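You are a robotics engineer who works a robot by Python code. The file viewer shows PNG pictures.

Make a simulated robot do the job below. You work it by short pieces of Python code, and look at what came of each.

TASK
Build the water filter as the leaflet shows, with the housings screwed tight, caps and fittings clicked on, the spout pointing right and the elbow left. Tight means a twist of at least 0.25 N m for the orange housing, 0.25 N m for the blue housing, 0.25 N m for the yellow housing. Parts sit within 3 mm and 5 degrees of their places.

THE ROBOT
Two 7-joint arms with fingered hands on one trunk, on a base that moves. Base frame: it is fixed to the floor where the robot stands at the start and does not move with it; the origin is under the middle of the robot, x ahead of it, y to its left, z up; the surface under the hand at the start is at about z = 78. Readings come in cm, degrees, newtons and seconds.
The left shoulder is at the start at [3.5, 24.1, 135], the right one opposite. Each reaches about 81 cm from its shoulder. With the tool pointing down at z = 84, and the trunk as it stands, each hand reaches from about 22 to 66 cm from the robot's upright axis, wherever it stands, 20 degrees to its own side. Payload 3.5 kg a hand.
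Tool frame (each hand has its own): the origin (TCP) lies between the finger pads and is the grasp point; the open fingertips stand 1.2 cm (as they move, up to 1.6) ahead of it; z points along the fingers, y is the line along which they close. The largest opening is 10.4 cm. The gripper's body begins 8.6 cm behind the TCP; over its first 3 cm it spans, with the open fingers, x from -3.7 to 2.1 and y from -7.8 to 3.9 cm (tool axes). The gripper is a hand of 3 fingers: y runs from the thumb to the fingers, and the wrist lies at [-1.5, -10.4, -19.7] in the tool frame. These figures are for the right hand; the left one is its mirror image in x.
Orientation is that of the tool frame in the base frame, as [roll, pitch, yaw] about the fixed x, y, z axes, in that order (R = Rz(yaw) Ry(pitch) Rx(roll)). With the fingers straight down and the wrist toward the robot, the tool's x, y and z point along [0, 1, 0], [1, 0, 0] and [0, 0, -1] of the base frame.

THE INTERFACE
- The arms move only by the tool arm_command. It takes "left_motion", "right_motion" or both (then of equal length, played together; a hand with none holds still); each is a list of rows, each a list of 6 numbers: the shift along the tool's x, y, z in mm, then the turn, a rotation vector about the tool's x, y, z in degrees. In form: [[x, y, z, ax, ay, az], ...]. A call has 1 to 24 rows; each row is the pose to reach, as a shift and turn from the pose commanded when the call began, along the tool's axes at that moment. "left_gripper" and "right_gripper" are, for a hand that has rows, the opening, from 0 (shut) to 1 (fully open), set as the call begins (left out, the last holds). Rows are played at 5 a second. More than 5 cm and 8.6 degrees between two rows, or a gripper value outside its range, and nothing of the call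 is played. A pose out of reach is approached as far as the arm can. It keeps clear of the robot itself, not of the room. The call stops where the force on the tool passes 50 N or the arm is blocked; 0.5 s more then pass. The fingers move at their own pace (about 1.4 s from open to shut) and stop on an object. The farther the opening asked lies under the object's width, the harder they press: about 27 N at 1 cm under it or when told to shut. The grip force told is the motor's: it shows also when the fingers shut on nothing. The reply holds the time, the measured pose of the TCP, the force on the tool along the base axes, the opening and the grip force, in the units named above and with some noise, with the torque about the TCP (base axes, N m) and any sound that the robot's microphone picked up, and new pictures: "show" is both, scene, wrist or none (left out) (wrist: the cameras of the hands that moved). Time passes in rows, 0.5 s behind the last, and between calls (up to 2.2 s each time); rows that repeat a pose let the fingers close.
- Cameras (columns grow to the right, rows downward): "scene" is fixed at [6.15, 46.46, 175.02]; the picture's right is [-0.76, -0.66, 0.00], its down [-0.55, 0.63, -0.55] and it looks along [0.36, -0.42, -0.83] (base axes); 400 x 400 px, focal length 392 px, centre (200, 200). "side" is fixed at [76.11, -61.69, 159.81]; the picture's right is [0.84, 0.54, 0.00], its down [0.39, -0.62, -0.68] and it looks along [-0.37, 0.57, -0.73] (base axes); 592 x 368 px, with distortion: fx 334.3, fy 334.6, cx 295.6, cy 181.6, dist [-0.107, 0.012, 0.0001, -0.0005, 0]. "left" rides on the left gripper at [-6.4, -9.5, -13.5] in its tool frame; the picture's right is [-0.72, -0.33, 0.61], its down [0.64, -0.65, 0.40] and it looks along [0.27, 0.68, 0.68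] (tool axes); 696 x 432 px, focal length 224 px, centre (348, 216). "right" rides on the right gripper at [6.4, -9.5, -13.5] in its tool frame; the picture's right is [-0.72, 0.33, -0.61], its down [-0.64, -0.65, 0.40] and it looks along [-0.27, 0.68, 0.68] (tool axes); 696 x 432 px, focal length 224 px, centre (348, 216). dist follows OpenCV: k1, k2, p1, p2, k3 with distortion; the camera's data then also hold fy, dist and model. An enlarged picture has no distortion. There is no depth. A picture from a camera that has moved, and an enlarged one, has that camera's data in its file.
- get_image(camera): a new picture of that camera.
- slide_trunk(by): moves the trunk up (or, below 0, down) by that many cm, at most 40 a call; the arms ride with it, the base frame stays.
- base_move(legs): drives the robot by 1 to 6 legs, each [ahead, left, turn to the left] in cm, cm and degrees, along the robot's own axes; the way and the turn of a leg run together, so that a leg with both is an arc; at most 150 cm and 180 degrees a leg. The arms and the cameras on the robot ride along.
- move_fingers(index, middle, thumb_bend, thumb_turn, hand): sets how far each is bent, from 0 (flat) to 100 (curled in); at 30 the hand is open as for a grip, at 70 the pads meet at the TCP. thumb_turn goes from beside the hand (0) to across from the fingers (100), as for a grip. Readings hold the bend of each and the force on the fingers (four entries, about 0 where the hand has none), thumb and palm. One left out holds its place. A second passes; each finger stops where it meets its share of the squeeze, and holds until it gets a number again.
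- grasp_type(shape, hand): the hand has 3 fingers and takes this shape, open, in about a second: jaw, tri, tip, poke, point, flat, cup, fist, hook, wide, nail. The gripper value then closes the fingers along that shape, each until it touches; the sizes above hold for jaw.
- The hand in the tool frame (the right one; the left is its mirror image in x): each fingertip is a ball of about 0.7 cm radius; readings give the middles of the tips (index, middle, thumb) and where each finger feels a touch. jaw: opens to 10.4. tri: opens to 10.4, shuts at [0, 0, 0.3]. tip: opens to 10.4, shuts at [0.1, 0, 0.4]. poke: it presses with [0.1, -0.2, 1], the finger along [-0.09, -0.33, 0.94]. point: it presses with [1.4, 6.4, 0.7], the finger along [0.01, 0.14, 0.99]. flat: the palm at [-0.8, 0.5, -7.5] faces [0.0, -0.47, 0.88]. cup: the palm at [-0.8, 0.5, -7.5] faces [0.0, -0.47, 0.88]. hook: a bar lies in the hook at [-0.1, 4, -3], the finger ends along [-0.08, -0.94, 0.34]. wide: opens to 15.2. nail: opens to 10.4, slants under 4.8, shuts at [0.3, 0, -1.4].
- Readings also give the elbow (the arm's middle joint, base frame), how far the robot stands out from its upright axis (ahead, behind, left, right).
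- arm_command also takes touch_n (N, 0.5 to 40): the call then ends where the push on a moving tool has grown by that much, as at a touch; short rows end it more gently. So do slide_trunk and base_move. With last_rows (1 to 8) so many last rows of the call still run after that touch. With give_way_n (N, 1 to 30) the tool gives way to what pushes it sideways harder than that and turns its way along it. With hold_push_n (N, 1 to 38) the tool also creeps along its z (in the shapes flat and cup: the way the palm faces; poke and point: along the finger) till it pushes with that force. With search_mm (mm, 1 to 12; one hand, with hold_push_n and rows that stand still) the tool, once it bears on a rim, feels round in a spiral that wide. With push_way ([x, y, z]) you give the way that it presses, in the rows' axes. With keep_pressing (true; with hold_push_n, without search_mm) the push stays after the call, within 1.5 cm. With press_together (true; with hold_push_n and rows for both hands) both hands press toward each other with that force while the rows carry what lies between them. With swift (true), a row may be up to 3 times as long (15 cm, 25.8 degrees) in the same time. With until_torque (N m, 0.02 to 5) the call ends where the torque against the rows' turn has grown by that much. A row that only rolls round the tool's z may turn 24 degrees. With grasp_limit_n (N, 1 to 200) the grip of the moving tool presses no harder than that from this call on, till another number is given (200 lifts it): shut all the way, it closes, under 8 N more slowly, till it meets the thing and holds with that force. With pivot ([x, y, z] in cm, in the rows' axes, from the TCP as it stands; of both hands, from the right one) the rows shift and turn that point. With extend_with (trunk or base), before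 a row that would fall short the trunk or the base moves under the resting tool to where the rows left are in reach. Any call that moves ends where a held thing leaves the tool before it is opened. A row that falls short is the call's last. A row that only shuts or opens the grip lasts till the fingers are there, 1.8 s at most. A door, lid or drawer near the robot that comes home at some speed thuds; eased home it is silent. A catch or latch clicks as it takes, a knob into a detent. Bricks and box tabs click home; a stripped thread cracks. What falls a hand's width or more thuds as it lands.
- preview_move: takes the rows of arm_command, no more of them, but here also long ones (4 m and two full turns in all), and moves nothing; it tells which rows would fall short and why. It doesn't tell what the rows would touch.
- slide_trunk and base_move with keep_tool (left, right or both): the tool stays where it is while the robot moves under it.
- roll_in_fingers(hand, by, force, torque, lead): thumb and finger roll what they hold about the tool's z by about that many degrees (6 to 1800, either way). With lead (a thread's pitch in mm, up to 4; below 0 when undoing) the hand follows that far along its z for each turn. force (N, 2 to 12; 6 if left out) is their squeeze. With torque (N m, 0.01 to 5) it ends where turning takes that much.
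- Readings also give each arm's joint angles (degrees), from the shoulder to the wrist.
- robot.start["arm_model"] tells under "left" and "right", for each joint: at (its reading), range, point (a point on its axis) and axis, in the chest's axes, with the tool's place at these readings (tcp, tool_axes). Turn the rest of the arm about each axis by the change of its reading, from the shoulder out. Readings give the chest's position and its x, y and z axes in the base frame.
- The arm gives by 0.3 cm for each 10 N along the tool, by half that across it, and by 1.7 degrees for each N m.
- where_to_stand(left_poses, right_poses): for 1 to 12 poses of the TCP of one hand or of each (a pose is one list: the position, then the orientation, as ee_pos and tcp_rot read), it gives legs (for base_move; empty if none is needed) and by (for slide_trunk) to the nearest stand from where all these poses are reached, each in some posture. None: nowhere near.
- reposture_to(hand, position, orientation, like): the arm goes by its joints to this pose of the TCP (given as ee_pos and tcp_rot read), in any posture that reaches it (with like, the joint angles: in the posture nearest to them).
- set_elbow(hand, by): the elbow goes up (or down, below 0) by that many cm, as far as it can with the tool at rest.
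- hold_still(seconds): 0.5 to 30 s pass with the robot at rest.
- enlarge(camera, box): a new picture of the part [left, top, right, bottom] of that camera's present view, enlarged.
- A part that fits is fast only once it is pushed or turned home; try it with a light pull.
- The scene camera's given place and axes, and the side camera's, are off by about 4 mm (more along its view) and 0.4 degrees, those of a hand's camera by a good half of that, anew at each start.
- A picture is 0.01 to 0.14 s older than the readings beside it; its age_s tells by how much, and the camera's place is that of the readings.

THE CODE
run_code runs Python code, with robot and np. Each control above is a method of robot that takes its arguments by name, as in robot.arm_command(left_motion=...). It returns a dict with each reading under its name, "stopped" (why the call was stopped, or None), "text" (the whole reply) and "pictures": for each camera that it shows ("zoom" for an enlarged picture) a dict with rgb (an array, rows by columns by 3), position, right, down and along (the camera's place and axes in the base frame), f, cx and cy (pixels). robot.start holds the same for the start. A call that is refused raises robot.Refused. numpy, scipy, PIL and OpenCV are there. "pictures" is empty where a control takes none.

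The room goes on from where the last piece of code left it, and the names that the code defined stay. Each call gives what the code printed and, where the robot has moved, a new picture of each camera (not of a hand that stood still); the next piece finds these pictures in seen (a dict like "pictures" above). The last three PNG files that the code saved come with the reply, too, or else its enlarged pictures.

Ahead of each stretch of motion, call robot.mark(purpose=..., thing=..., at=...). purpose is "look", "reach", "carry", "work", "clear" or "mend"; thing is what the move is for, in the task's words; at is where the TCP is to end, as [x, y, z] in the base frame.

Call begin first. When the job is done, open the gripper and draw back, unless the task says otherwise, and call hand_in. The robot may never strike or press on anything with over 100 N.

Request:
begin()

```text
The code runs in /workdir/runs/start0.
t: 0.0
left_ee_pos: [42.22, 48.29, 108.93]
left_tcp_rot: [-180.0, 0.0, 90.0]
left_contact_force: [0.0, 0.5, 0.4]
left_wrist_torque: [0.0, 0.0, -0.01]
left_opening: 10.37
left_grasp_force: 0.1
left_shape: jaw
left_bend: [30.0, 30.0, 30.0, 97.0]
left_finger forces: [0.0, 0.1, 0.0, 0.0, 0.0, 0.0]
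left_fingertips: [[-0.6, 5.84, 0.29], [1.09, 5.81, 0.39], [0.04, -5.88, 0.27]]
left_joint angles: [2.4, 52.3, 21.0, 108.0, 54.8, -80.3, 2.1]
left_elbow: [6.01, 48.39, 117.39]
right_ee_pos: [44.39, -35.38, 107.95]
right_tcp_rot: [-180.0, 0.1, 90.0]
right_contact_force: [-0.2, 0.2, -0.8]
right_wrist_torque: [-0.02, 0.0, 0.0]
right_opening: 10.39
right_grasp_force: 0.1
right_shape: jaw
right_bend: [30.0, 30.0, 30.0, 97.0]
right_finger forces: [0.1, 0.0, 0.0, 0.0, 0.1, 0.0]
right_fingertips: [[0.56, 5.76, 0.27], [-1.06, 5.86, 0.44], [0.05, -5.96, 0.18]]
right_joint angles: [14.9, 51.2, -5.4, 120.5, 42.2, -82.9, 26.7]
right_elbow: [10.37, -47.4, 116.88]
trunk travel left (down, up): [-44.5, 30.9]
robot x, y, heading: [-0.1, -0.08, 0.2]
stands out: [52.0, 24.0, 56.6, 55.1]
chest position: [1.49, -0.04, 135.05]
chest axes: [[0.9992, 0.0, -0.0411], [0.0, 1.0, 0.0], [0.0411, 0.0, 0.9992]]
at 0 s; pictures: scene, right, left, side
```

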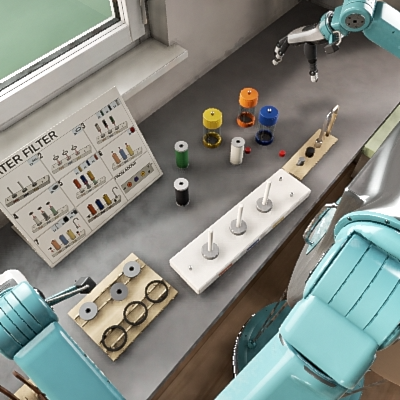

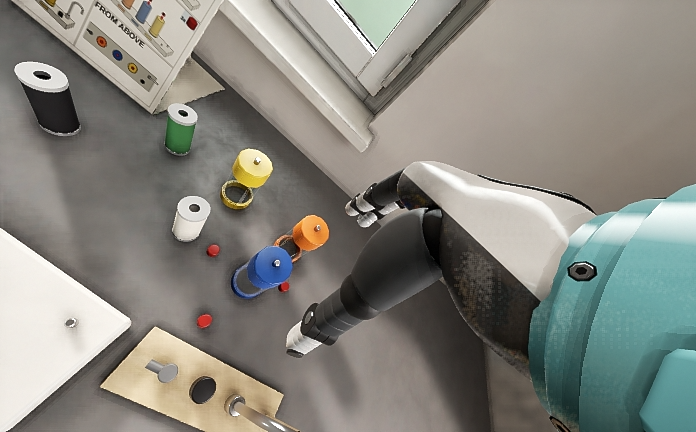

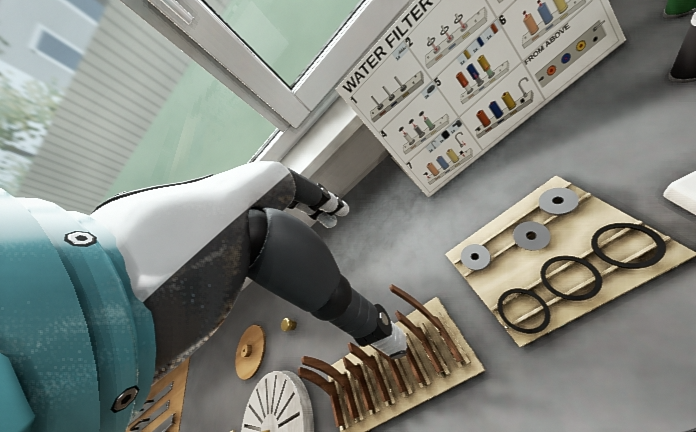

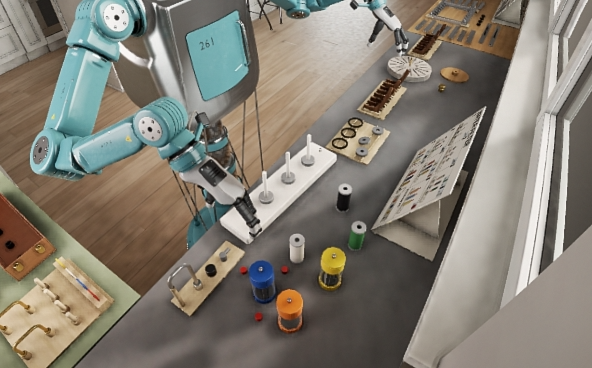

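```python
from PIL import Image
import cv2, json
def save(p,name,scale=1):
    im=Image.fromarray(np.asarray(p['rgb']).astype(np.uint8))
    if scale!=1: im=im.resize((int(im.width*scale),int(im.height*scale)),Image.LANCZOS)
    im.save(name)
print(robot.start.keys())
r=robot.enlarge(camera='scene',box=[0,80,170,290])
print(r.keys()); print(r['text'])
p=r['pictures']['zoom']; print({k:v for k,v in p.items() if k!='rgb'}, p['rgb'].shape)
save(p,'a.png')
r=robot.enlarge(camera='left',box=[330,0,630,200])
save(r['pictures']['zoom'],'b.png')
print(json.dumps(robot.start['arm_model'],default=str))
```

```text
dict_keys(['stopped', 'text', 't', 'left_ee_pos', 'left_tcp_rot', 'left_contact_force', 'left_wrist_torque', 'left_opening', 'left_grasp_force', 'left_shape', 'left_bend', 'left_finger forces', 'left_fingertips', 'left_joint angles', 'left_elbow', 'right_ee_pos', 'right_tcp_rot', 'right_contact_force', 'right_wrist_torque', 'right_opening', 'right_grasp_force', 'right_shape', 'right_bend', 'right_finger forces', 'right_fingertips', 'right_joint angles', 'right_elbow', 'trunk travel left (down, up)', 'robot x, y, heading', 'stands out', 'chest position', 'chest axes', 'pictures', 'arm_model'])
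dict_keys(['stopped', 'text', '1.90 times; it has an f, cx and cy of its own', 'pictures'])
1.90 times; it has an f, cx and cy of its own
{'position': array([  6.15,  46.46, 175.02]), 'right': array([-0.7551, -0.6556,  0.    ]), 'down': array([-0.5468,  0.6298, -0.5517]), 'along': array([ 0.3617, -0.4166, -0.834 ]), 'f': 746.2, 'cx': 381.0, 'cy': 228.6, 'age_s': 0.047} (400, 400, 3)
{"left": {"at": [2.42, 52.3, 20.96, 107.98, 54.81, -80.35, 2.11], "range": [[-66.0, 170.0], [-23.0, 147.0], [-147.0, 147.0], [2.0, 144.0], [-164.0, 164.0], [-115.0, 115.0], [-172.0, 172.0]], "point": [[2.0, 17.35, 0.0], [2.0, 24.05, 0.0], [2.23, 31.21, -5.53], [5.42, 48.54, -17.5], [14.05, 50.58, -14.48], [30.48, 49.89, -5.1], [33.97, 49.89, -9.36]], "axis": [[0.0, -1.0, 0.0], [0.9991, 0.0, 0.0422], [-0.0258, -0.7912, 0.611], [0.3885, -0.5711, -0.7231], [-0.8681, 0.0362, -0.495], [-0.0285, -0.9993, -0.0231], [-0.6341, 0.0002, 0.7733]], "slides": [false, false, false, false, false, false, false], "tcp": [41.72, 48.38, -24.38], "tool_axes": [[0.0001, 1.0, -0.0002], [0.9992, 0.0, 0.041], [0.041, -0.0002, -0.9992]]}, "right": {"at": [14.89, 51.16, -5.41, 120.51, 42.2, -82.94, 26.7], "range": [[-66.0, 170.0], [-23.0, 147.0], [-147.0, 147.0], [2.0, 144.0], [-164.0, 164.0], [-115.0, 115.0], [-172.0, 172.0]], "point": [[2.0, -17.35, 0.0], [2.0, -24.05, 0.0], [3.46, -31.1, -5.48], [9.68, -47.37, -17.75], [18.31, -45.24, -14.82], [32.76, -36.79, -5.98], [36.25, -36.79, -10.23]], "axis": [[0.0, -1.0, 0.0], [-0.9664, 0.0, -0.2569], [0.1611, -0.7789, -0.6061], [-0.1081, -0.6243, 0.7736], [0.7634, 0.4463, 0.4669], [0.3477, -0.8931, 0.2854], [0.6341, -0.0002, -0.7732]], "slides": [false, false, false, false, false, false, false], "tcp": [44.01, -35.29, -25.26], "tool_axes": [[-0.0003, 1.0, -0.0006], [0.9992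, 0.0003, 0.0411], [0.0411, -0.0005, -0.9992]]}}
at 0 s; pictures: a.png, b.png
```

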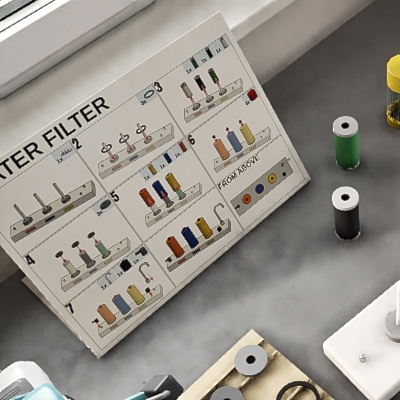

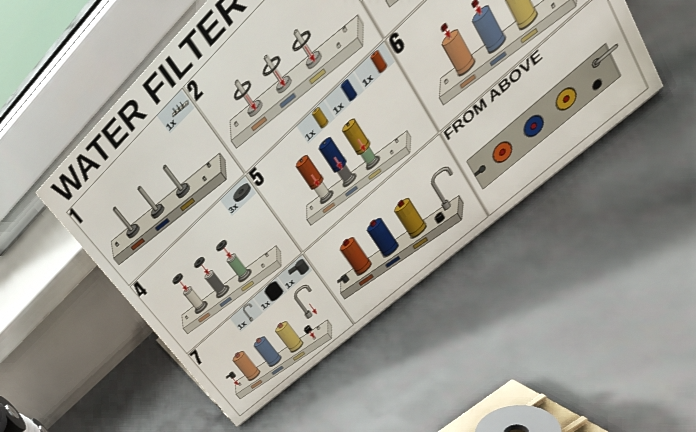

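```python
def zoom(cam,box,name=None,scale=1):
    p=robot.enlarge(camera=cam,box=list(box))['pictures']['zoom']
    if name: save(p,name,scale)
    return p
ims=[]
for b in [[0,155,65,220],[35,130,100,195],[70,100,135,165],[10,185,75,250],[45,160,110,225],[80,125,145,190],[20,210,85,275],[55,180,120,245],[95,150,160,215]]:
    ims.append(zoom('scene',b)['rgb'])
print([i.shape for i in ims])
M=np.vstack([np.hstack(ims[i*3:i*3+3]) for i in range(3)])
Image.fromarray(M).save('a.png')
```

```text
[(400, 400, 3), (400, 400, 3), (400, 400, 3), (400, 400, 3), (400, 400, 3), (400, 400, 3), (400, 400, 3), (400, 400, 3), (400, 400, 3)]
at 0 s; pictures: a.png
```

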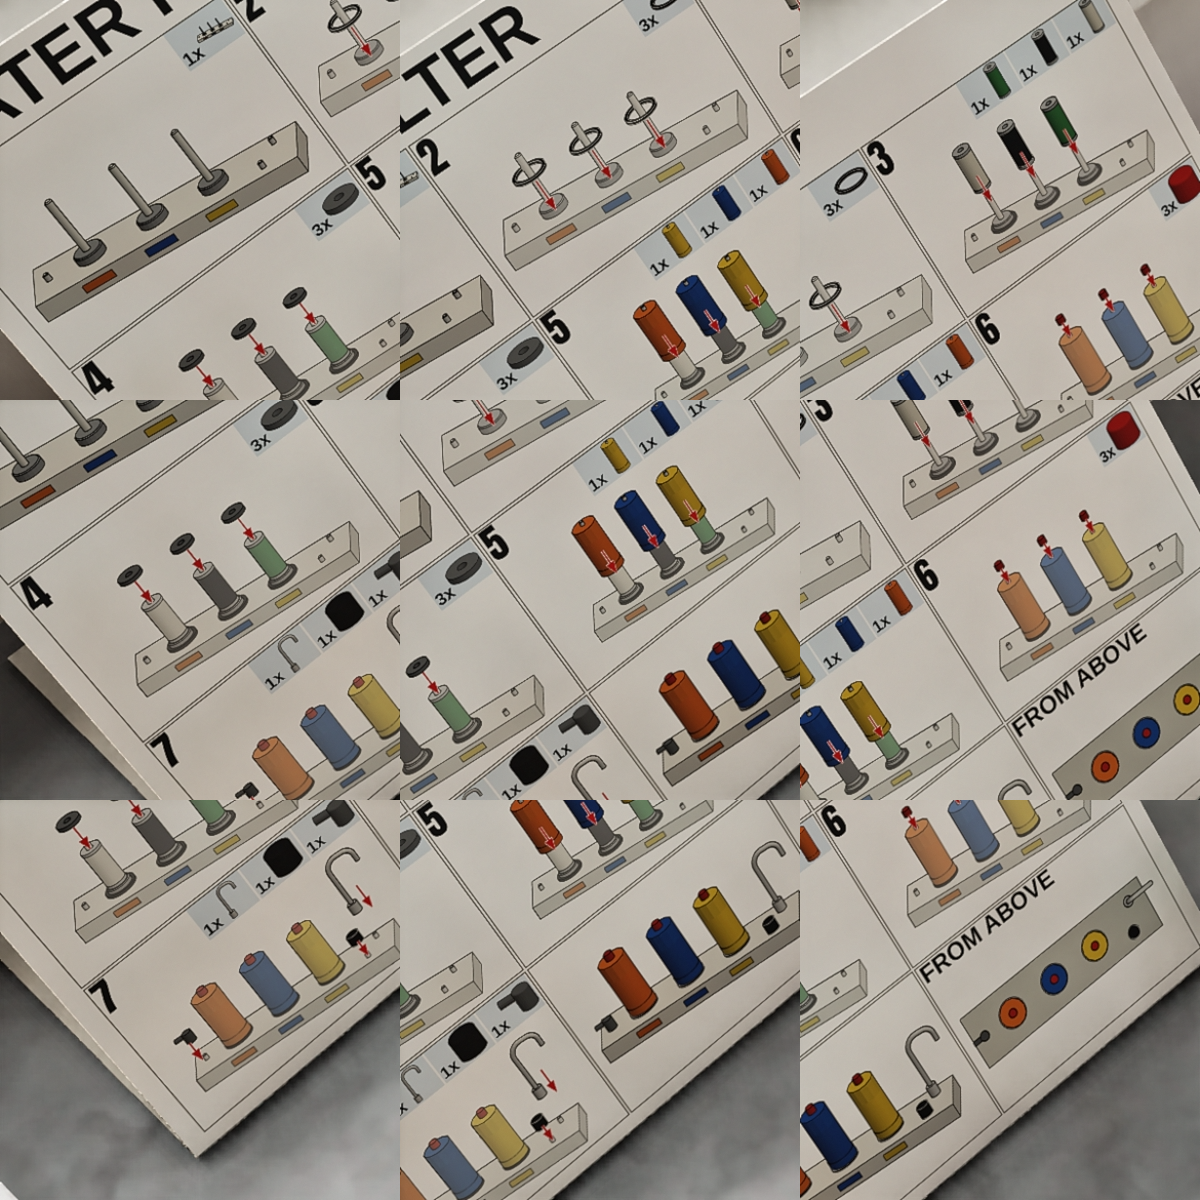

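```python
def mosaic(specs,name,cols=2):
    ps=[zoom(c,b) for c,b in specs]
    H=max(p['rgb'].shape[0] for p in ps); W=max(p['rgb'].shape[1] for p in ps)
    rows=(len(ps)+cols-1)//cols
    M=np.zeros((H*rows,W*cols,3),np.uint8)
    for i,p in enumerate(ps):
        a=p['rgb']; M[(i//cols)*H:(i//cols)*H+a.shape[0],(i%cols)*W:(i%cols)*W+a.shape[1]]=a
    Image.fromarray(M).save(name)
    return ps
ps=mosaic([('scene',[160,160,320,300]),('scene',[60,245,185,370]),('scene',[165,80,295,210]),('scene',[270,95,350,185])],'a.png')
ps=mosaic([('side',[210,120,350,250]),('side',[160,235,260,320]),('side',[230,225,370,340]),('side',[320,105,400,170])],'b.png')
ps=mosaic([('right',[90,310,310,432]),('right',[160,130,350,340]),('left',[440,170,696,350]),('right',[0,220,160,432])],'c.png')
```

```text
at 0 s; pictures: a.png, b.png, c.png
```

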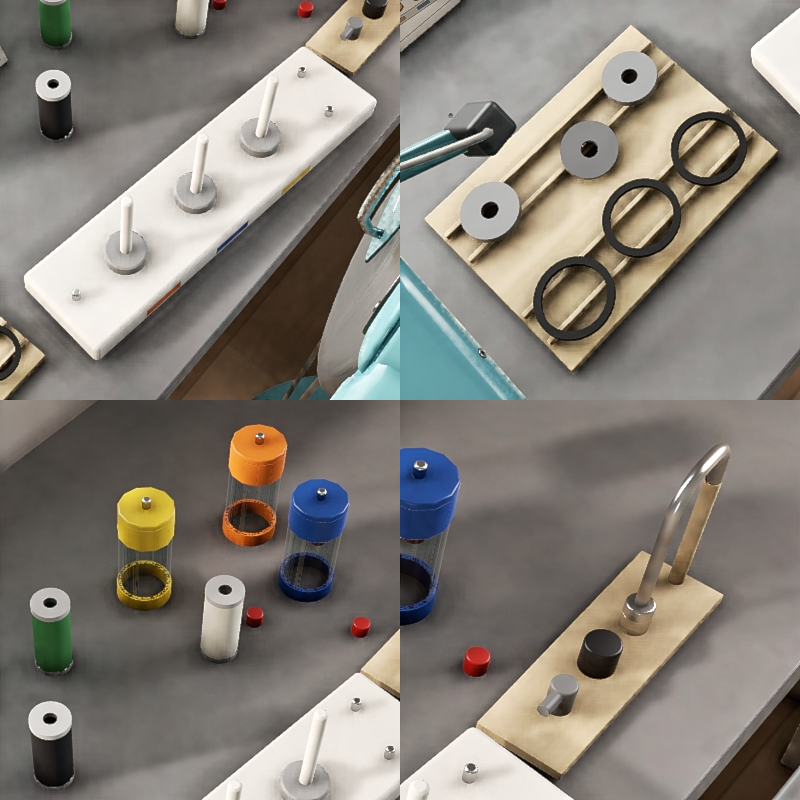

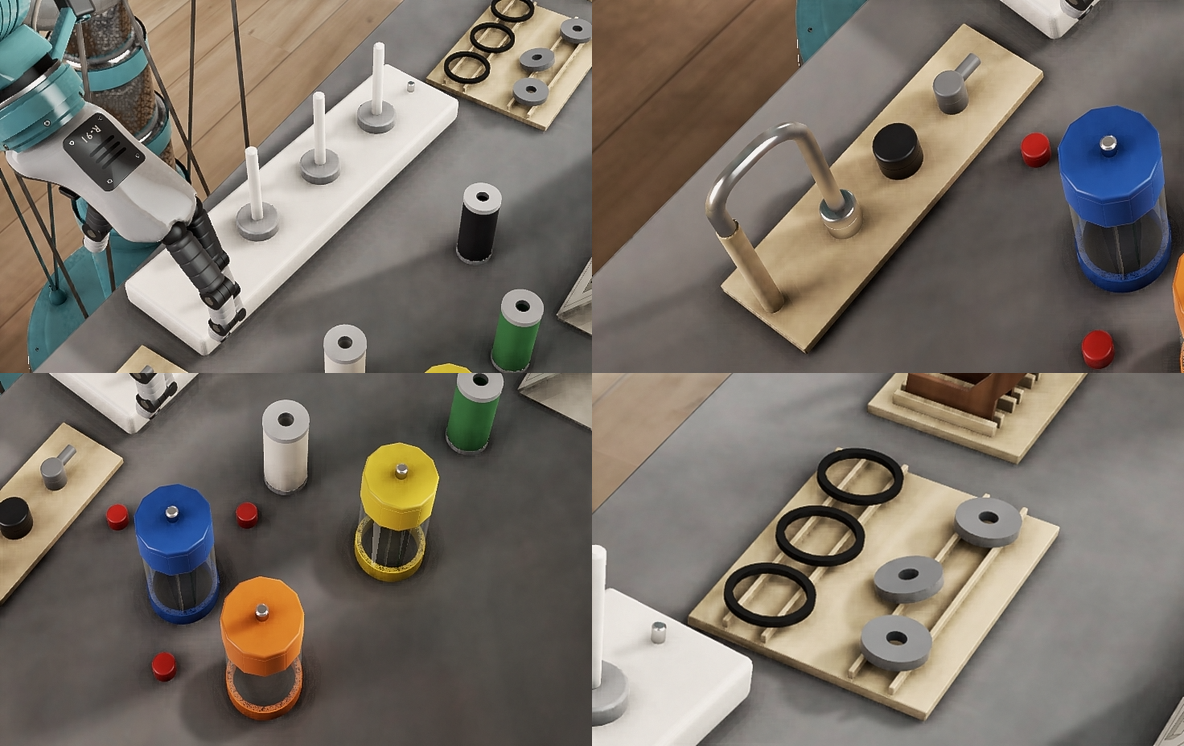

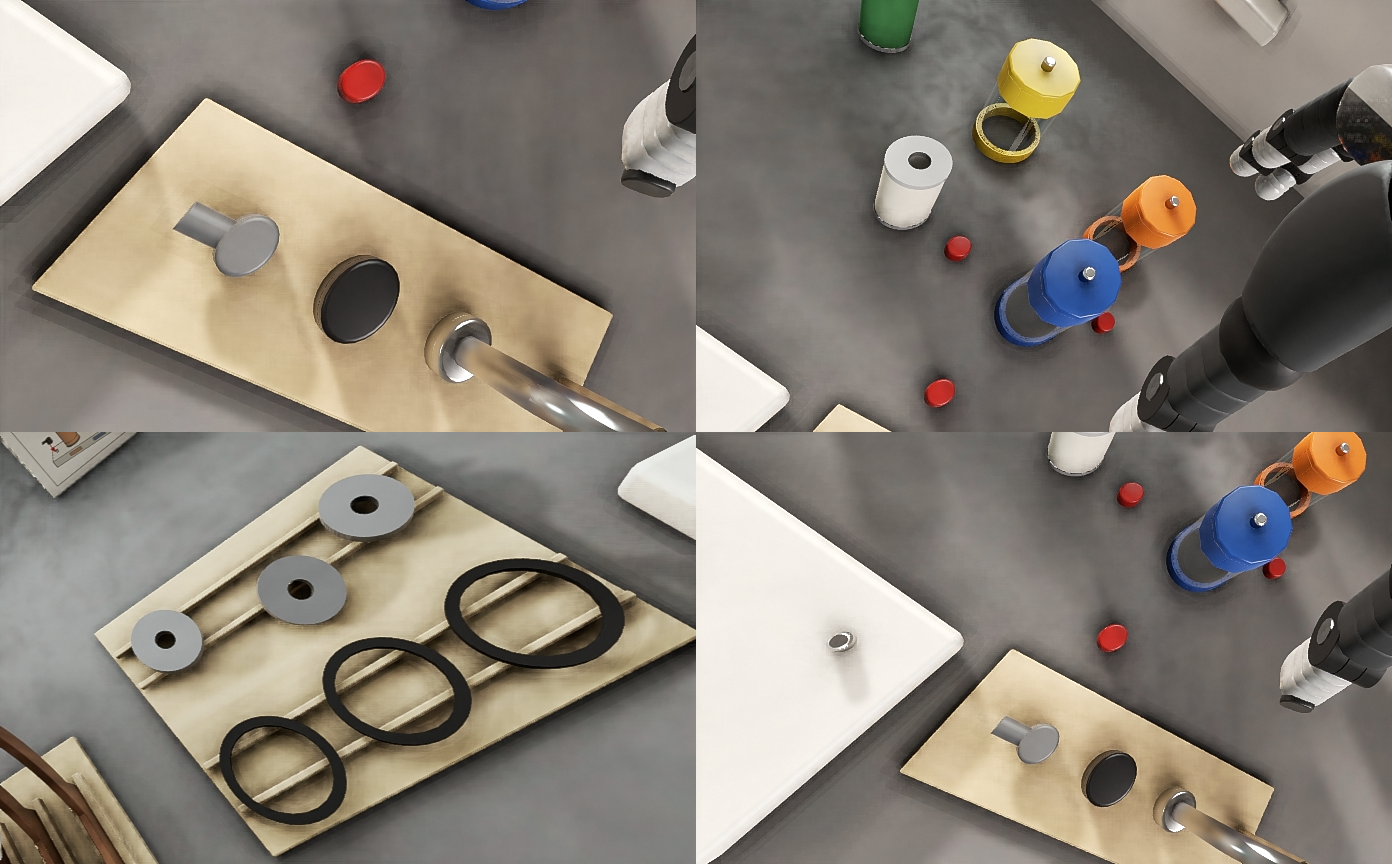

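```python
from scipy.spatial.transform import Rotation as Rot
from scipy.optimize import least_squares
np.set_printoptions(precision=2,suppress=True,linewidth=160)
def axes(p):
    A=np.array([p['right'],p['down'],p['along']],float)
    U,_,Vt=np.linalg.svd(A); return U@Vt
def ray(p,u,v):
    d=axes(p).T@np.array([(u-p['cx'])/p['f'],(v-p['cy'])/p.get('fy',p['f']),1.0])
    return np.array(p['position'],float),d/np.linalg.norm(d)
def proj(p,X):
    X=np.atleast_2d(X)
    c=(X-np.array(p['position']))@axes(p).T
    return np.stack([p['cx']+p['f']*c[:,0]/c[:,2],p['cy']+p.get('fy',p['f'])*c[:,1]/c[:,2]],1)
def onz(p,u,v,z):
    o,d=ray(p,u,v); return o+d*(z-o[2])/d[2]
def tri(rays):
    A=np.zeros((3,3));b=np.zeros(3)
    for o,d in rays:
        M=np.eye(3)-np.outer(d,d);A+=M;b+=M@o
    X=np.linalg.solve(A,b)
    return X,[float(np.linalg.norm(np.cross(X-o,d))) for o,d in rays]
def grid(p,name,scale=2,step=50):
    a=cv2.resize(np.asarray(p['rgb']),None,fx=scale,fy=scale,interpolation=cv2.INTER_CUBIC)
    Image.fromarray(a).save(name)
Z={}
Z['sc_base']=zoom('scene',[165,160,315,310]); grid(Z['sc_base'],'a.png',3)
Z['sd_base']=zoom('side',[205,130,345,250]); grid(Z['sd_base'],'b.png',2)
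print({k:v for k,v in Z['sd_base'].items() if k!='rgb'},Z['sd_base']['rgb'].shape)
print({k:v for k,v in robot.start['pictures']['side'].items() if k!='rgb'})
print({k:v for k,v in robot.start['pictures']['left'].items() if k!='rgb'})
print({k:v for k,v in robot.start['pictures']['right'].items() if k!='rgb'})
```

```text
{'position': array([ 76.11, -61.69, 159.81]), 'right': array([0.84, 0.54, 0.  ]), 'down': array([ 0.39, -0.62, -0.68]), 'along': array([-0.37,  0.57, -0.73]), 'f': 1028.4, 'cx': 360.3, 'cy': 160.2, 'age_s': 0.051} (373, 592, 3)
{'position': array([ 76.11, -61.69, 159.81]), 'right': array([0.84, 0.54, 0.  ]), 'down': array([ 0.39, -0.62, -0.68]), 'along': array([-0.37,  0.57, -0.73]), 'f': 334.3, 'cx': 295.6, 'cy': 181.6, 'fy': 334.6, 'dist': array([-0.11,  0.01,  0.  , -0.  ,  0.  ]), 'model': 'radial', 'age_s': 0.051}
{'position': array([ 32.7,  41.8, 122.4]), 'right': array([-0.33, -0.72, -0.61]), 'down': array([-0.65,  0.64, -0.41]), 'along': array([ 0.68,  0.27, -0.68]), 'f': 224.3, 'cx': 348.0, 'cy': 216.0, 'age_s': 0.056}
{'position': array([ 34.99, -28.99, 121.56]), 'right': array([ 0.33, -0.72,  0.61]), 'down': array([-0.65, -0.64, -0.4 ]), 'along': array([ 0.68, -0.27, -0.68]), 'f': 224.3, 'cx': 348.0, 'cy': 216.0, 'age_s': 0.038}
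at 0 s; pictures: a.png, b.png
```

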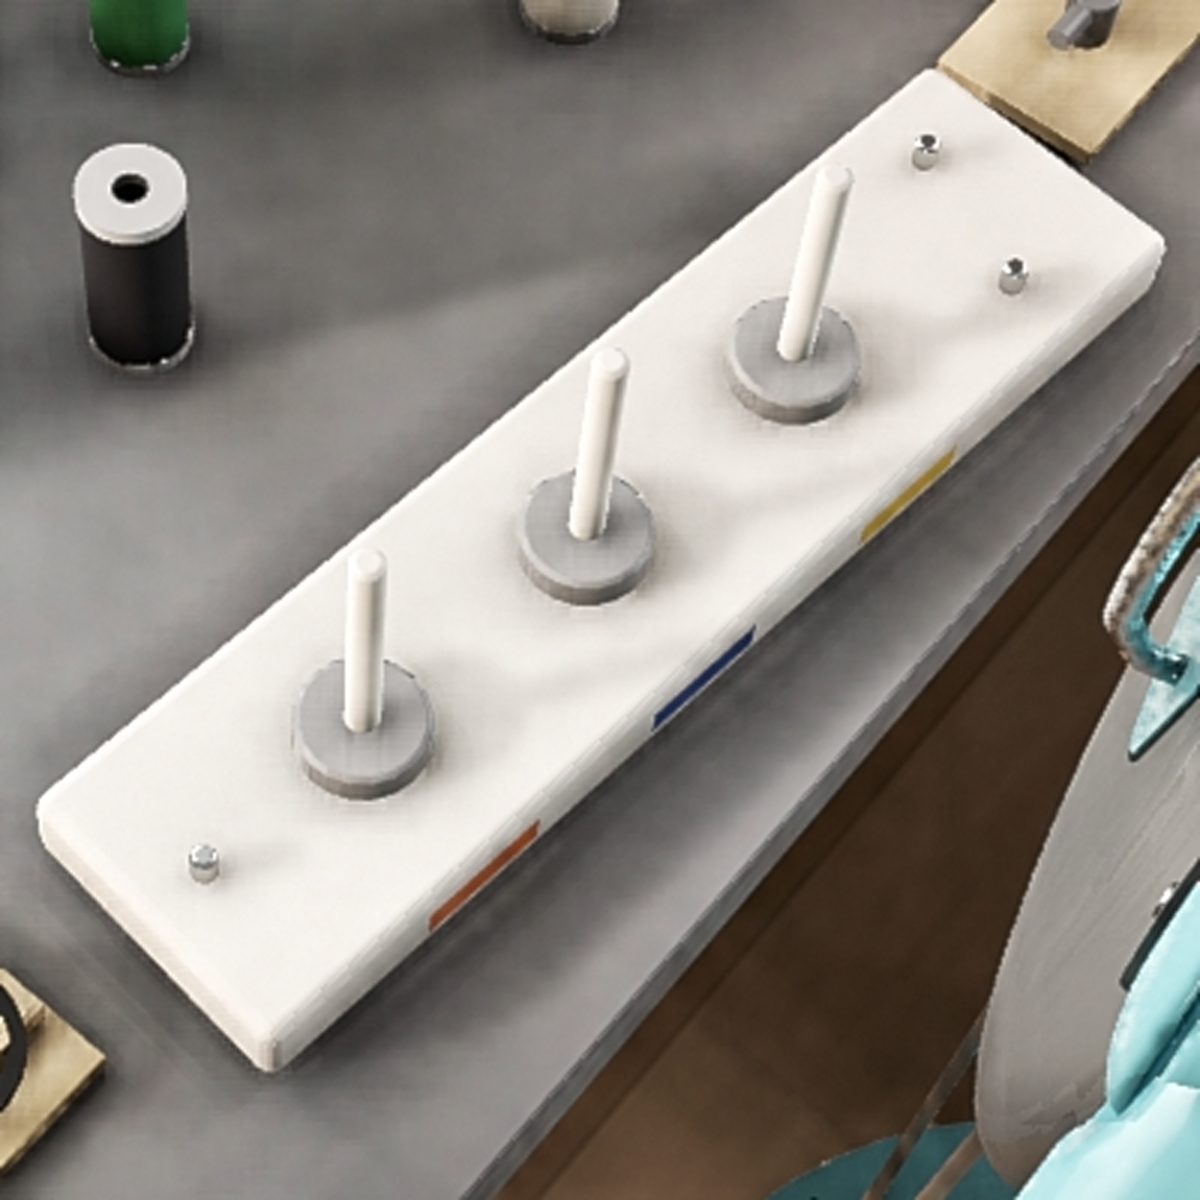

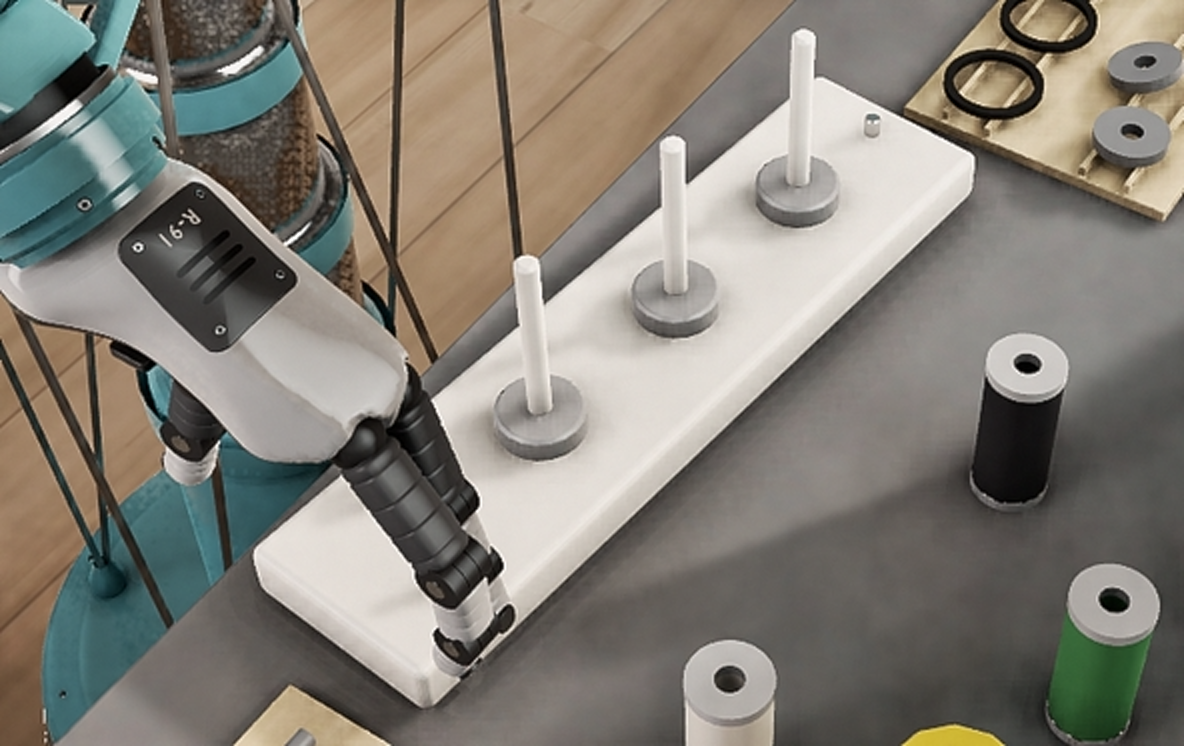

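```python
np.set_printoptions(precision=3,suppress=True,linewidth=160)
a=Z['sc_base'];b=Z['sd_base']
print(b['right'],b['down'],b['along'])
def T2(pa,ua,pb,ub,sa=1,sb=1):
    X,e=tri([ray(pa,ua[0]/sa,ua[1]/sa),ray(pb,ub[0]/sb,ub[1]/sb)]);return X,np.round(e,2)
for n,ua,ub in [('post1top',(368,565),(803,37)),('post2top',(610,362),(673,144)),('post3top',(835,178),(526,264)),
  ('boss1',(364,720),(797,181)),('boss2',(586,528),(675,288)),('boss3',(794,350),(540,408)),('nipL',(204,855),(872,119)),('black',(130,188),(1027,364))]:
    print(n,T2(a,ua,b,ub,3,2))
Z['sc_parts']=zoom('scene',[165,80,295,210]); grid(Z['sc_parts'],'a.png',3)
Z['sd_parts']=zoom('side',[160,215,370,345]); grid(Z['sd_parts'],'b.png',2)
Z['r_parts']=zoom('right',[90,90,390,432]); grid(Z['r_parts'],'c.png',2)
```

```text
[0.843 0.538 0.   ] [ 0.394 -0.617 -0.681] [-0.367  0.574 -0.732]
post1top (array([34.664, 10.248, 92.17 ]), array([0.45, 0.45]))
post2top (array([33.564, -0.233, 92.25 ]), array([0.45, 0.45]))
post3top (array([ 32.365, -10.691,  92.24 ]), array([0.45, 0.45]))
boss1 (array([34.544, 10.295, 81.923]), array([0.5, 0.5]))
boss2 (array([33.43 , -0.177, 81.988]), array([0.46, 0.46]))
boss3 (array([ 32.312, -10.684,  81.99 ]), array([0.47, 0.47]))
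nipL (array([35.393, 17.217, 81.7  ]), array([0.48, 0.48]))
black (array([52.741,  1.446, 86.035]), array([0.43, 0.43]))
at 0 s; pictures: a.png, b.png, c.png
```

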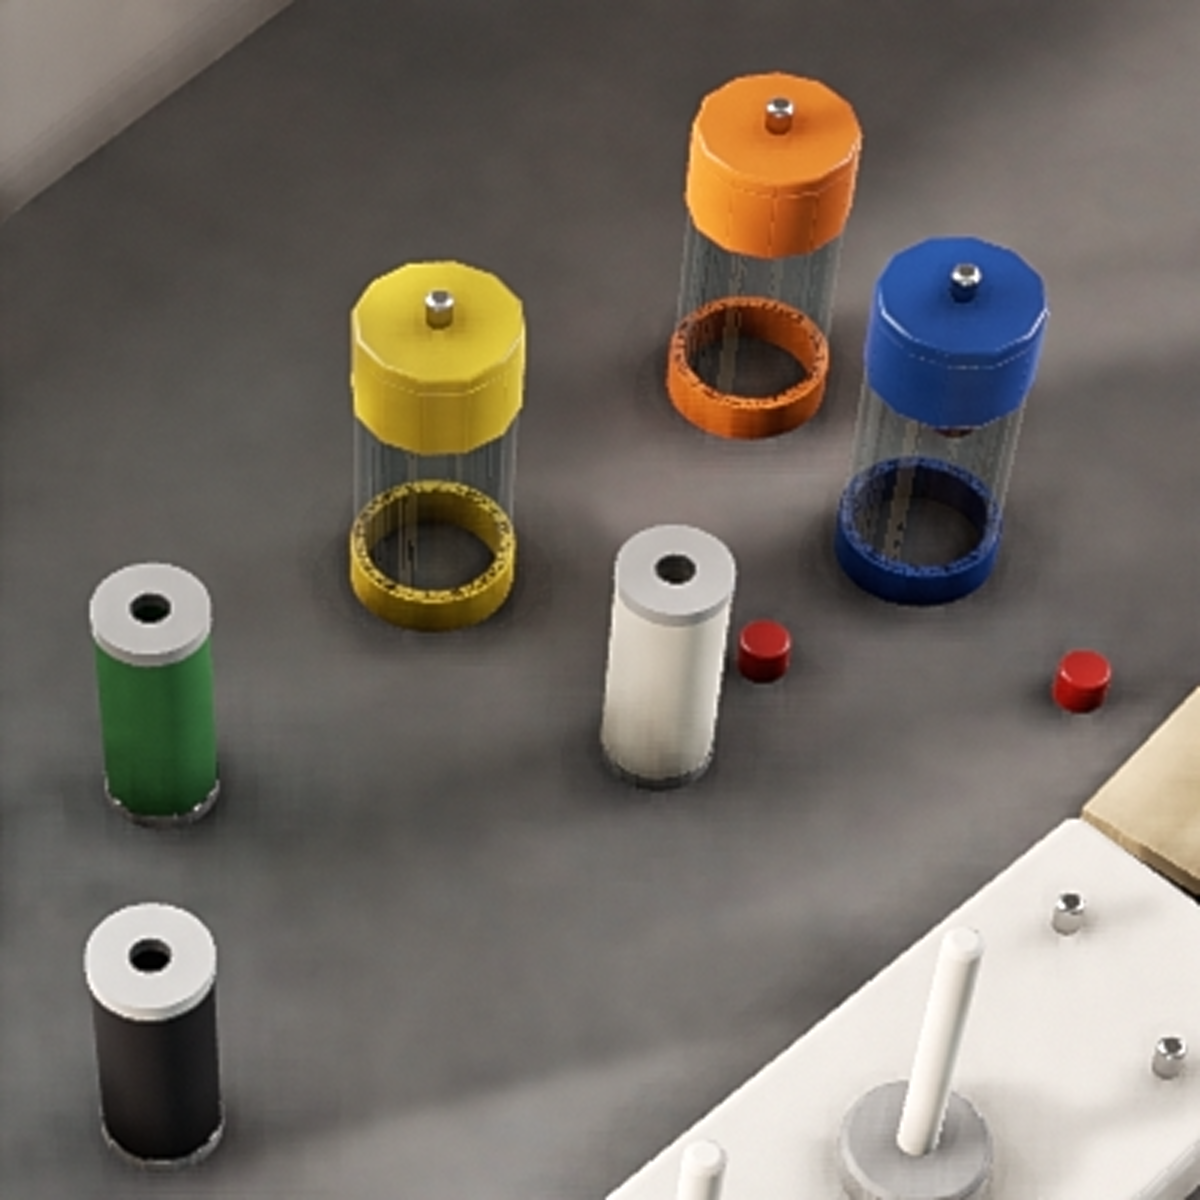

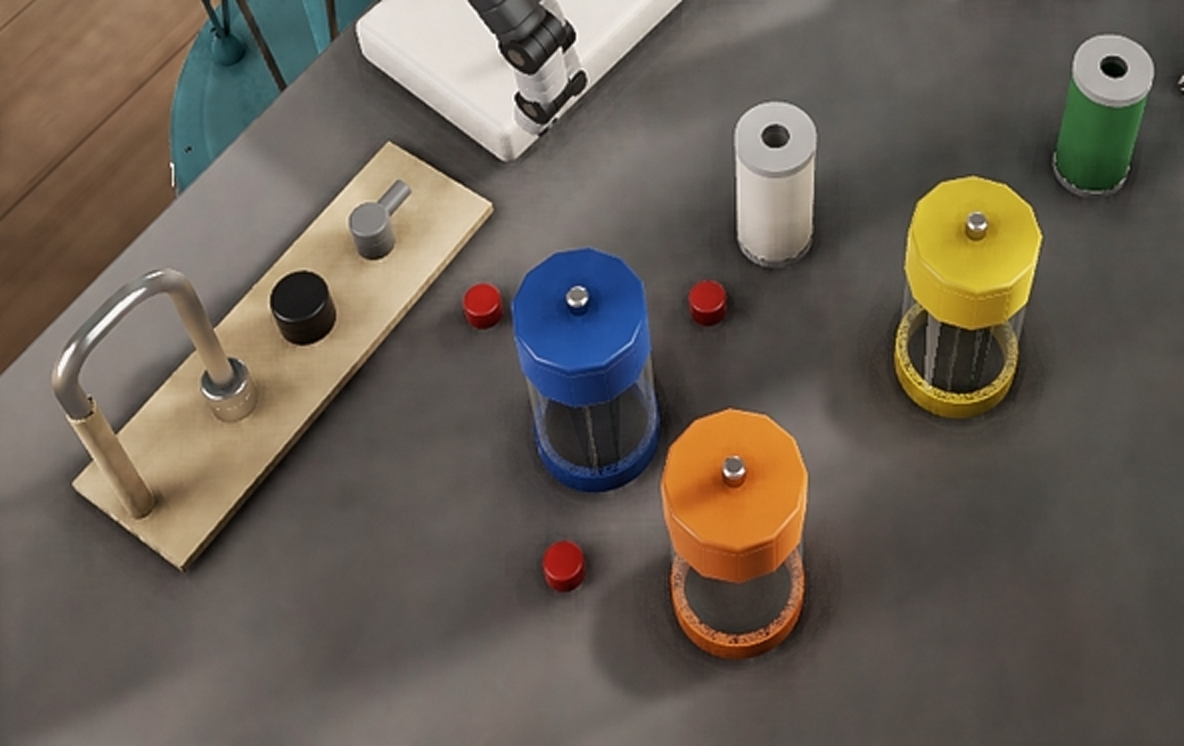

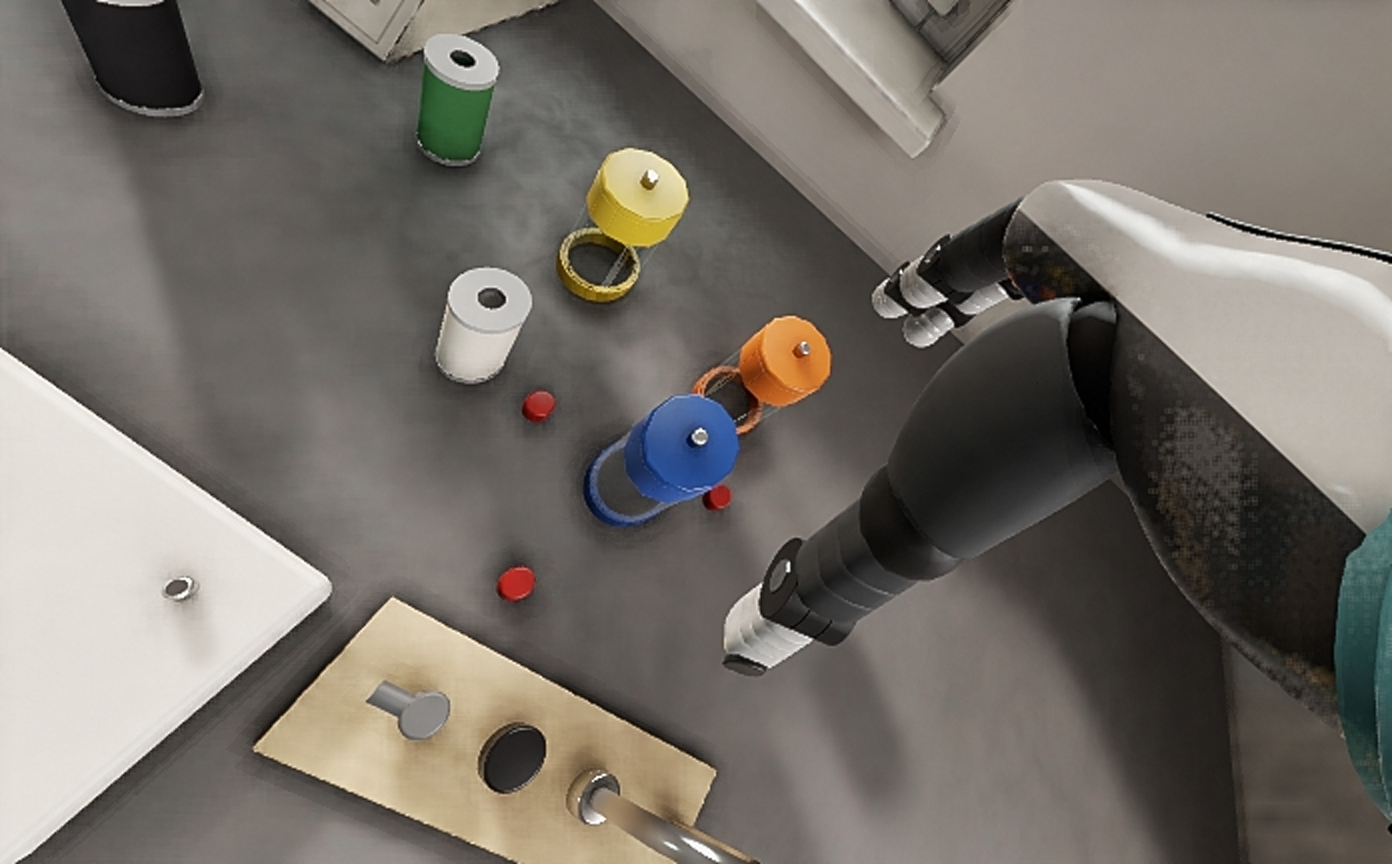

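```python
Z['sc_tray']=zoom('scene',[60,245,185,370]); grid(Z['sc_tray'],'a.png',3)
Z['sd_tray']=zoom('side',[315,108,400,168]); grid(Z['sd_tray'],'b.png',2)
Z['l_tray']=zoom('left',[440,160,696,350]); grid(Z['l_tray'],'c.png',2)
```

```text
at 0 s; pictures: a.png, b.png, c.png
```

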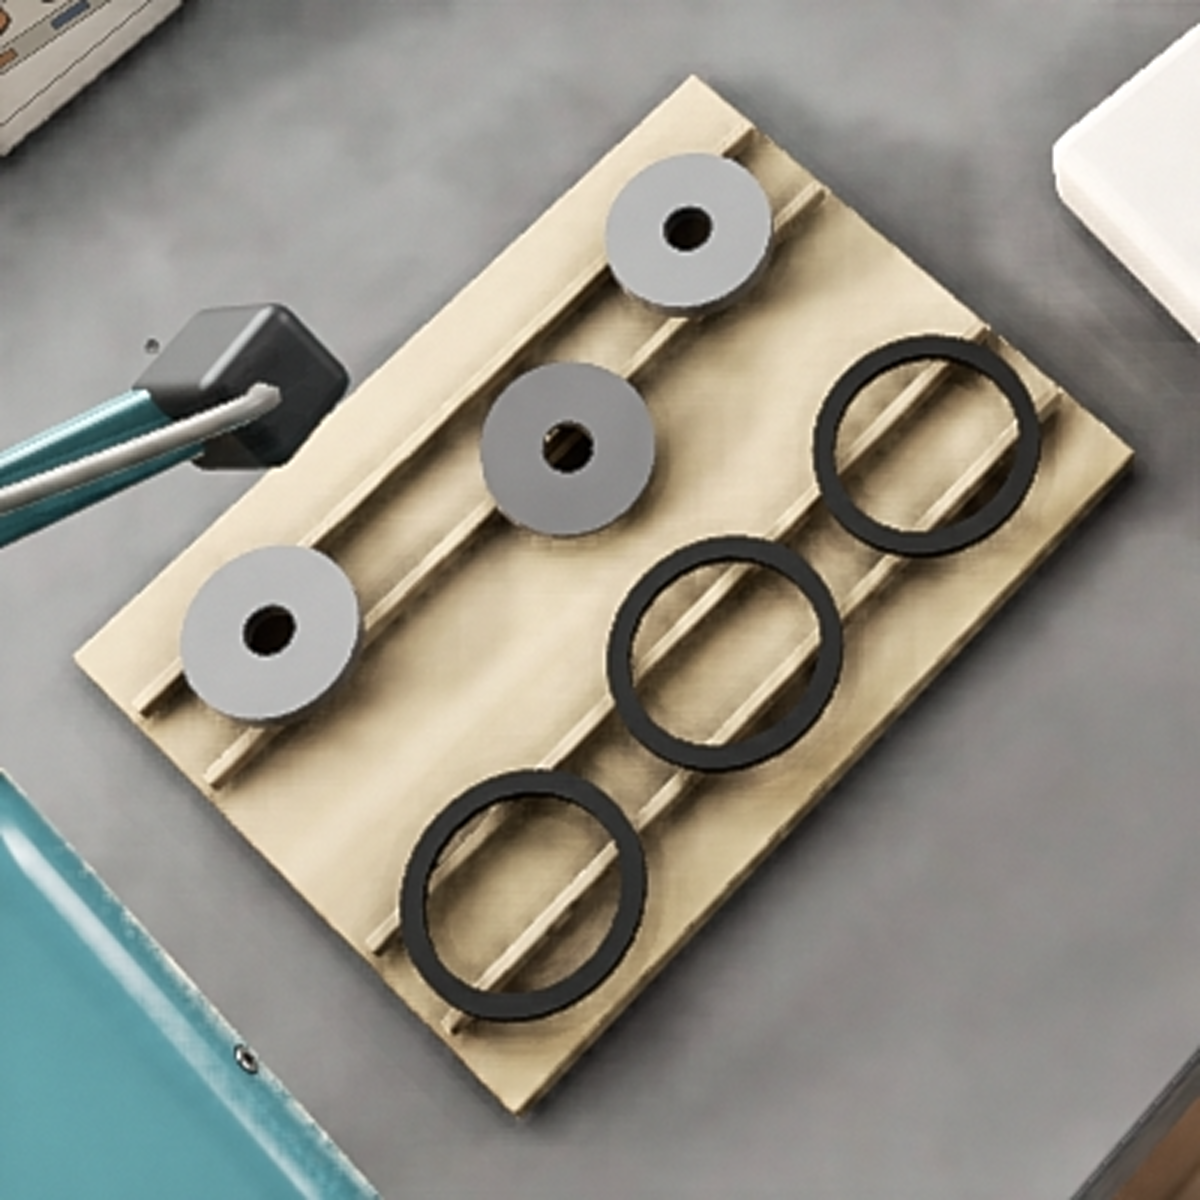

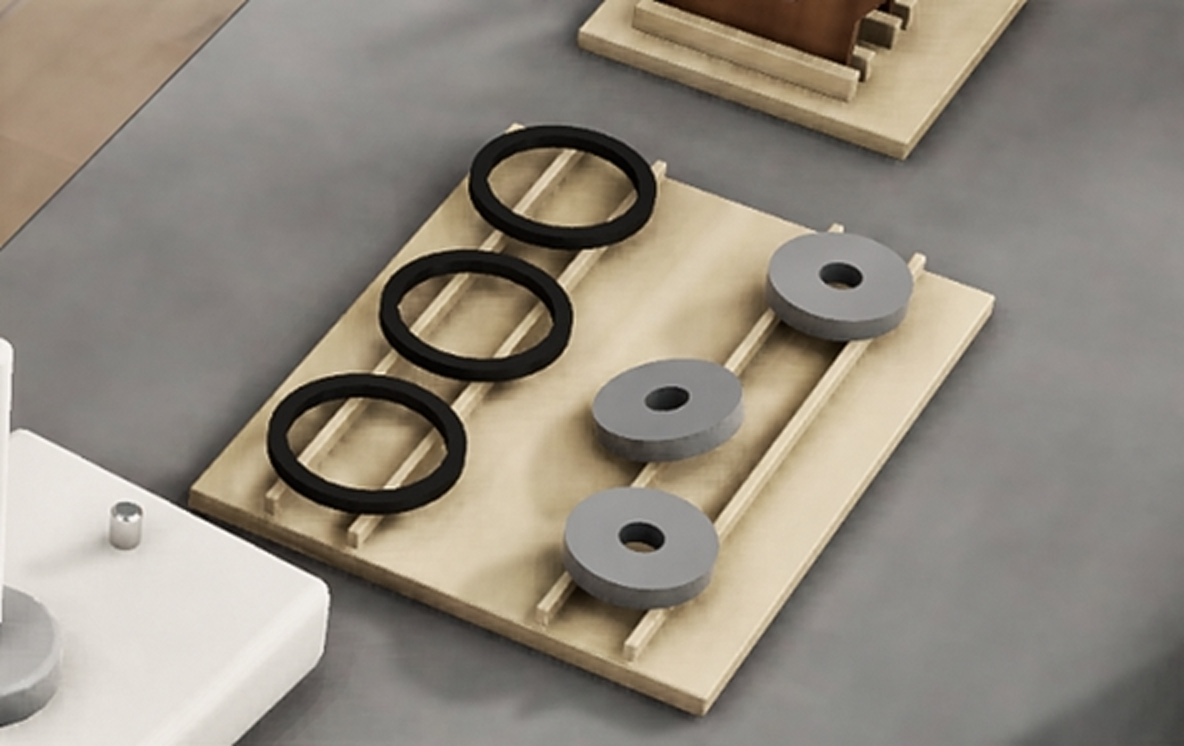

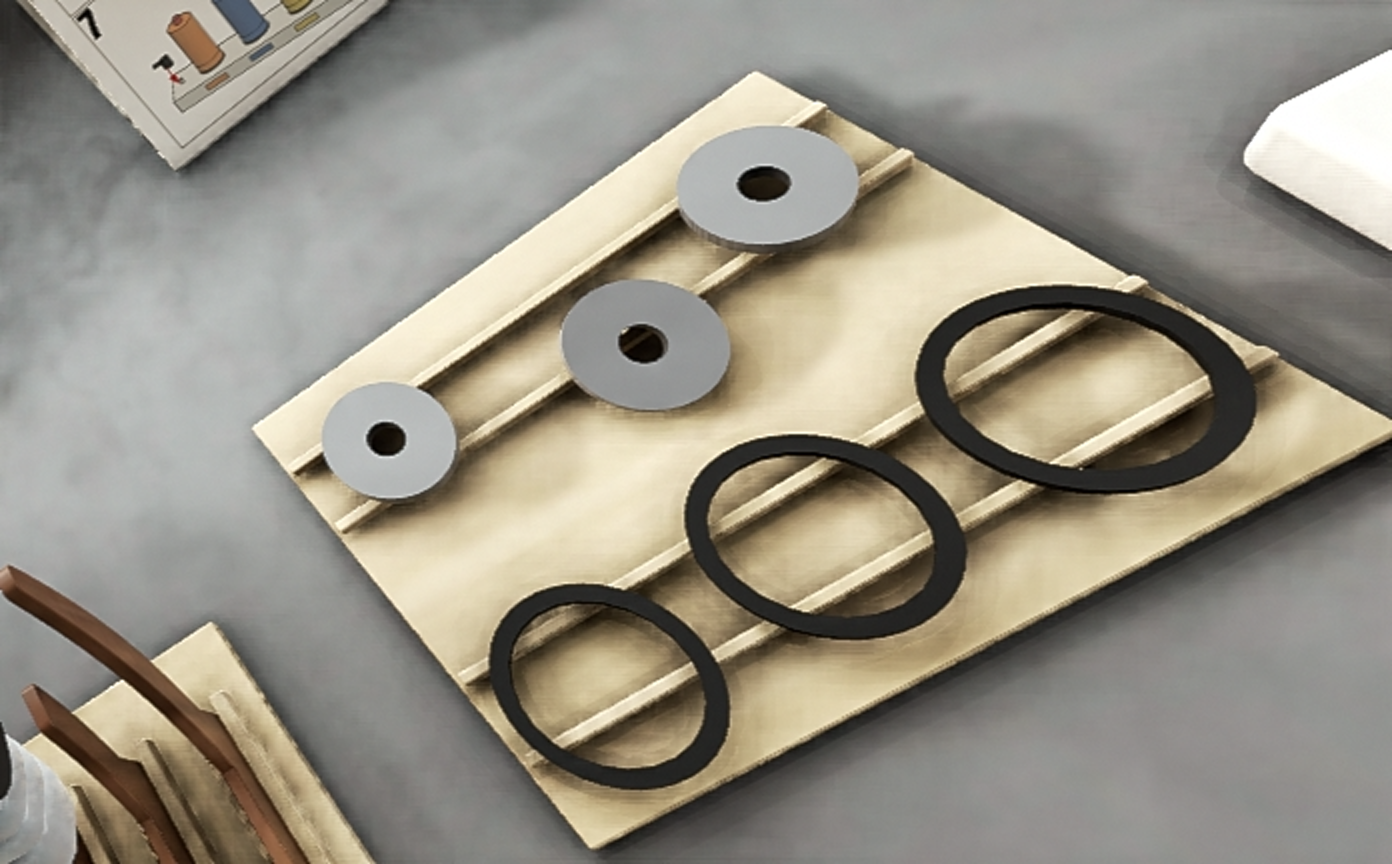

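```python
Z['sc_fit']=zoom('scene',[268,100,358,200]); grid(Z['sc_fit'],'a.png',3)
Z['sd_fit']=zoom('side',[155,240,265,320]); grid(Z['sd_fit'],'b.png',2)
Z['r_fit']=zoom('right',[90,300,310,432]); grid(Z['r_fit'],'c.png',2)
```

```text
at 0 s; pictures: a.png, b.png, c.png
```

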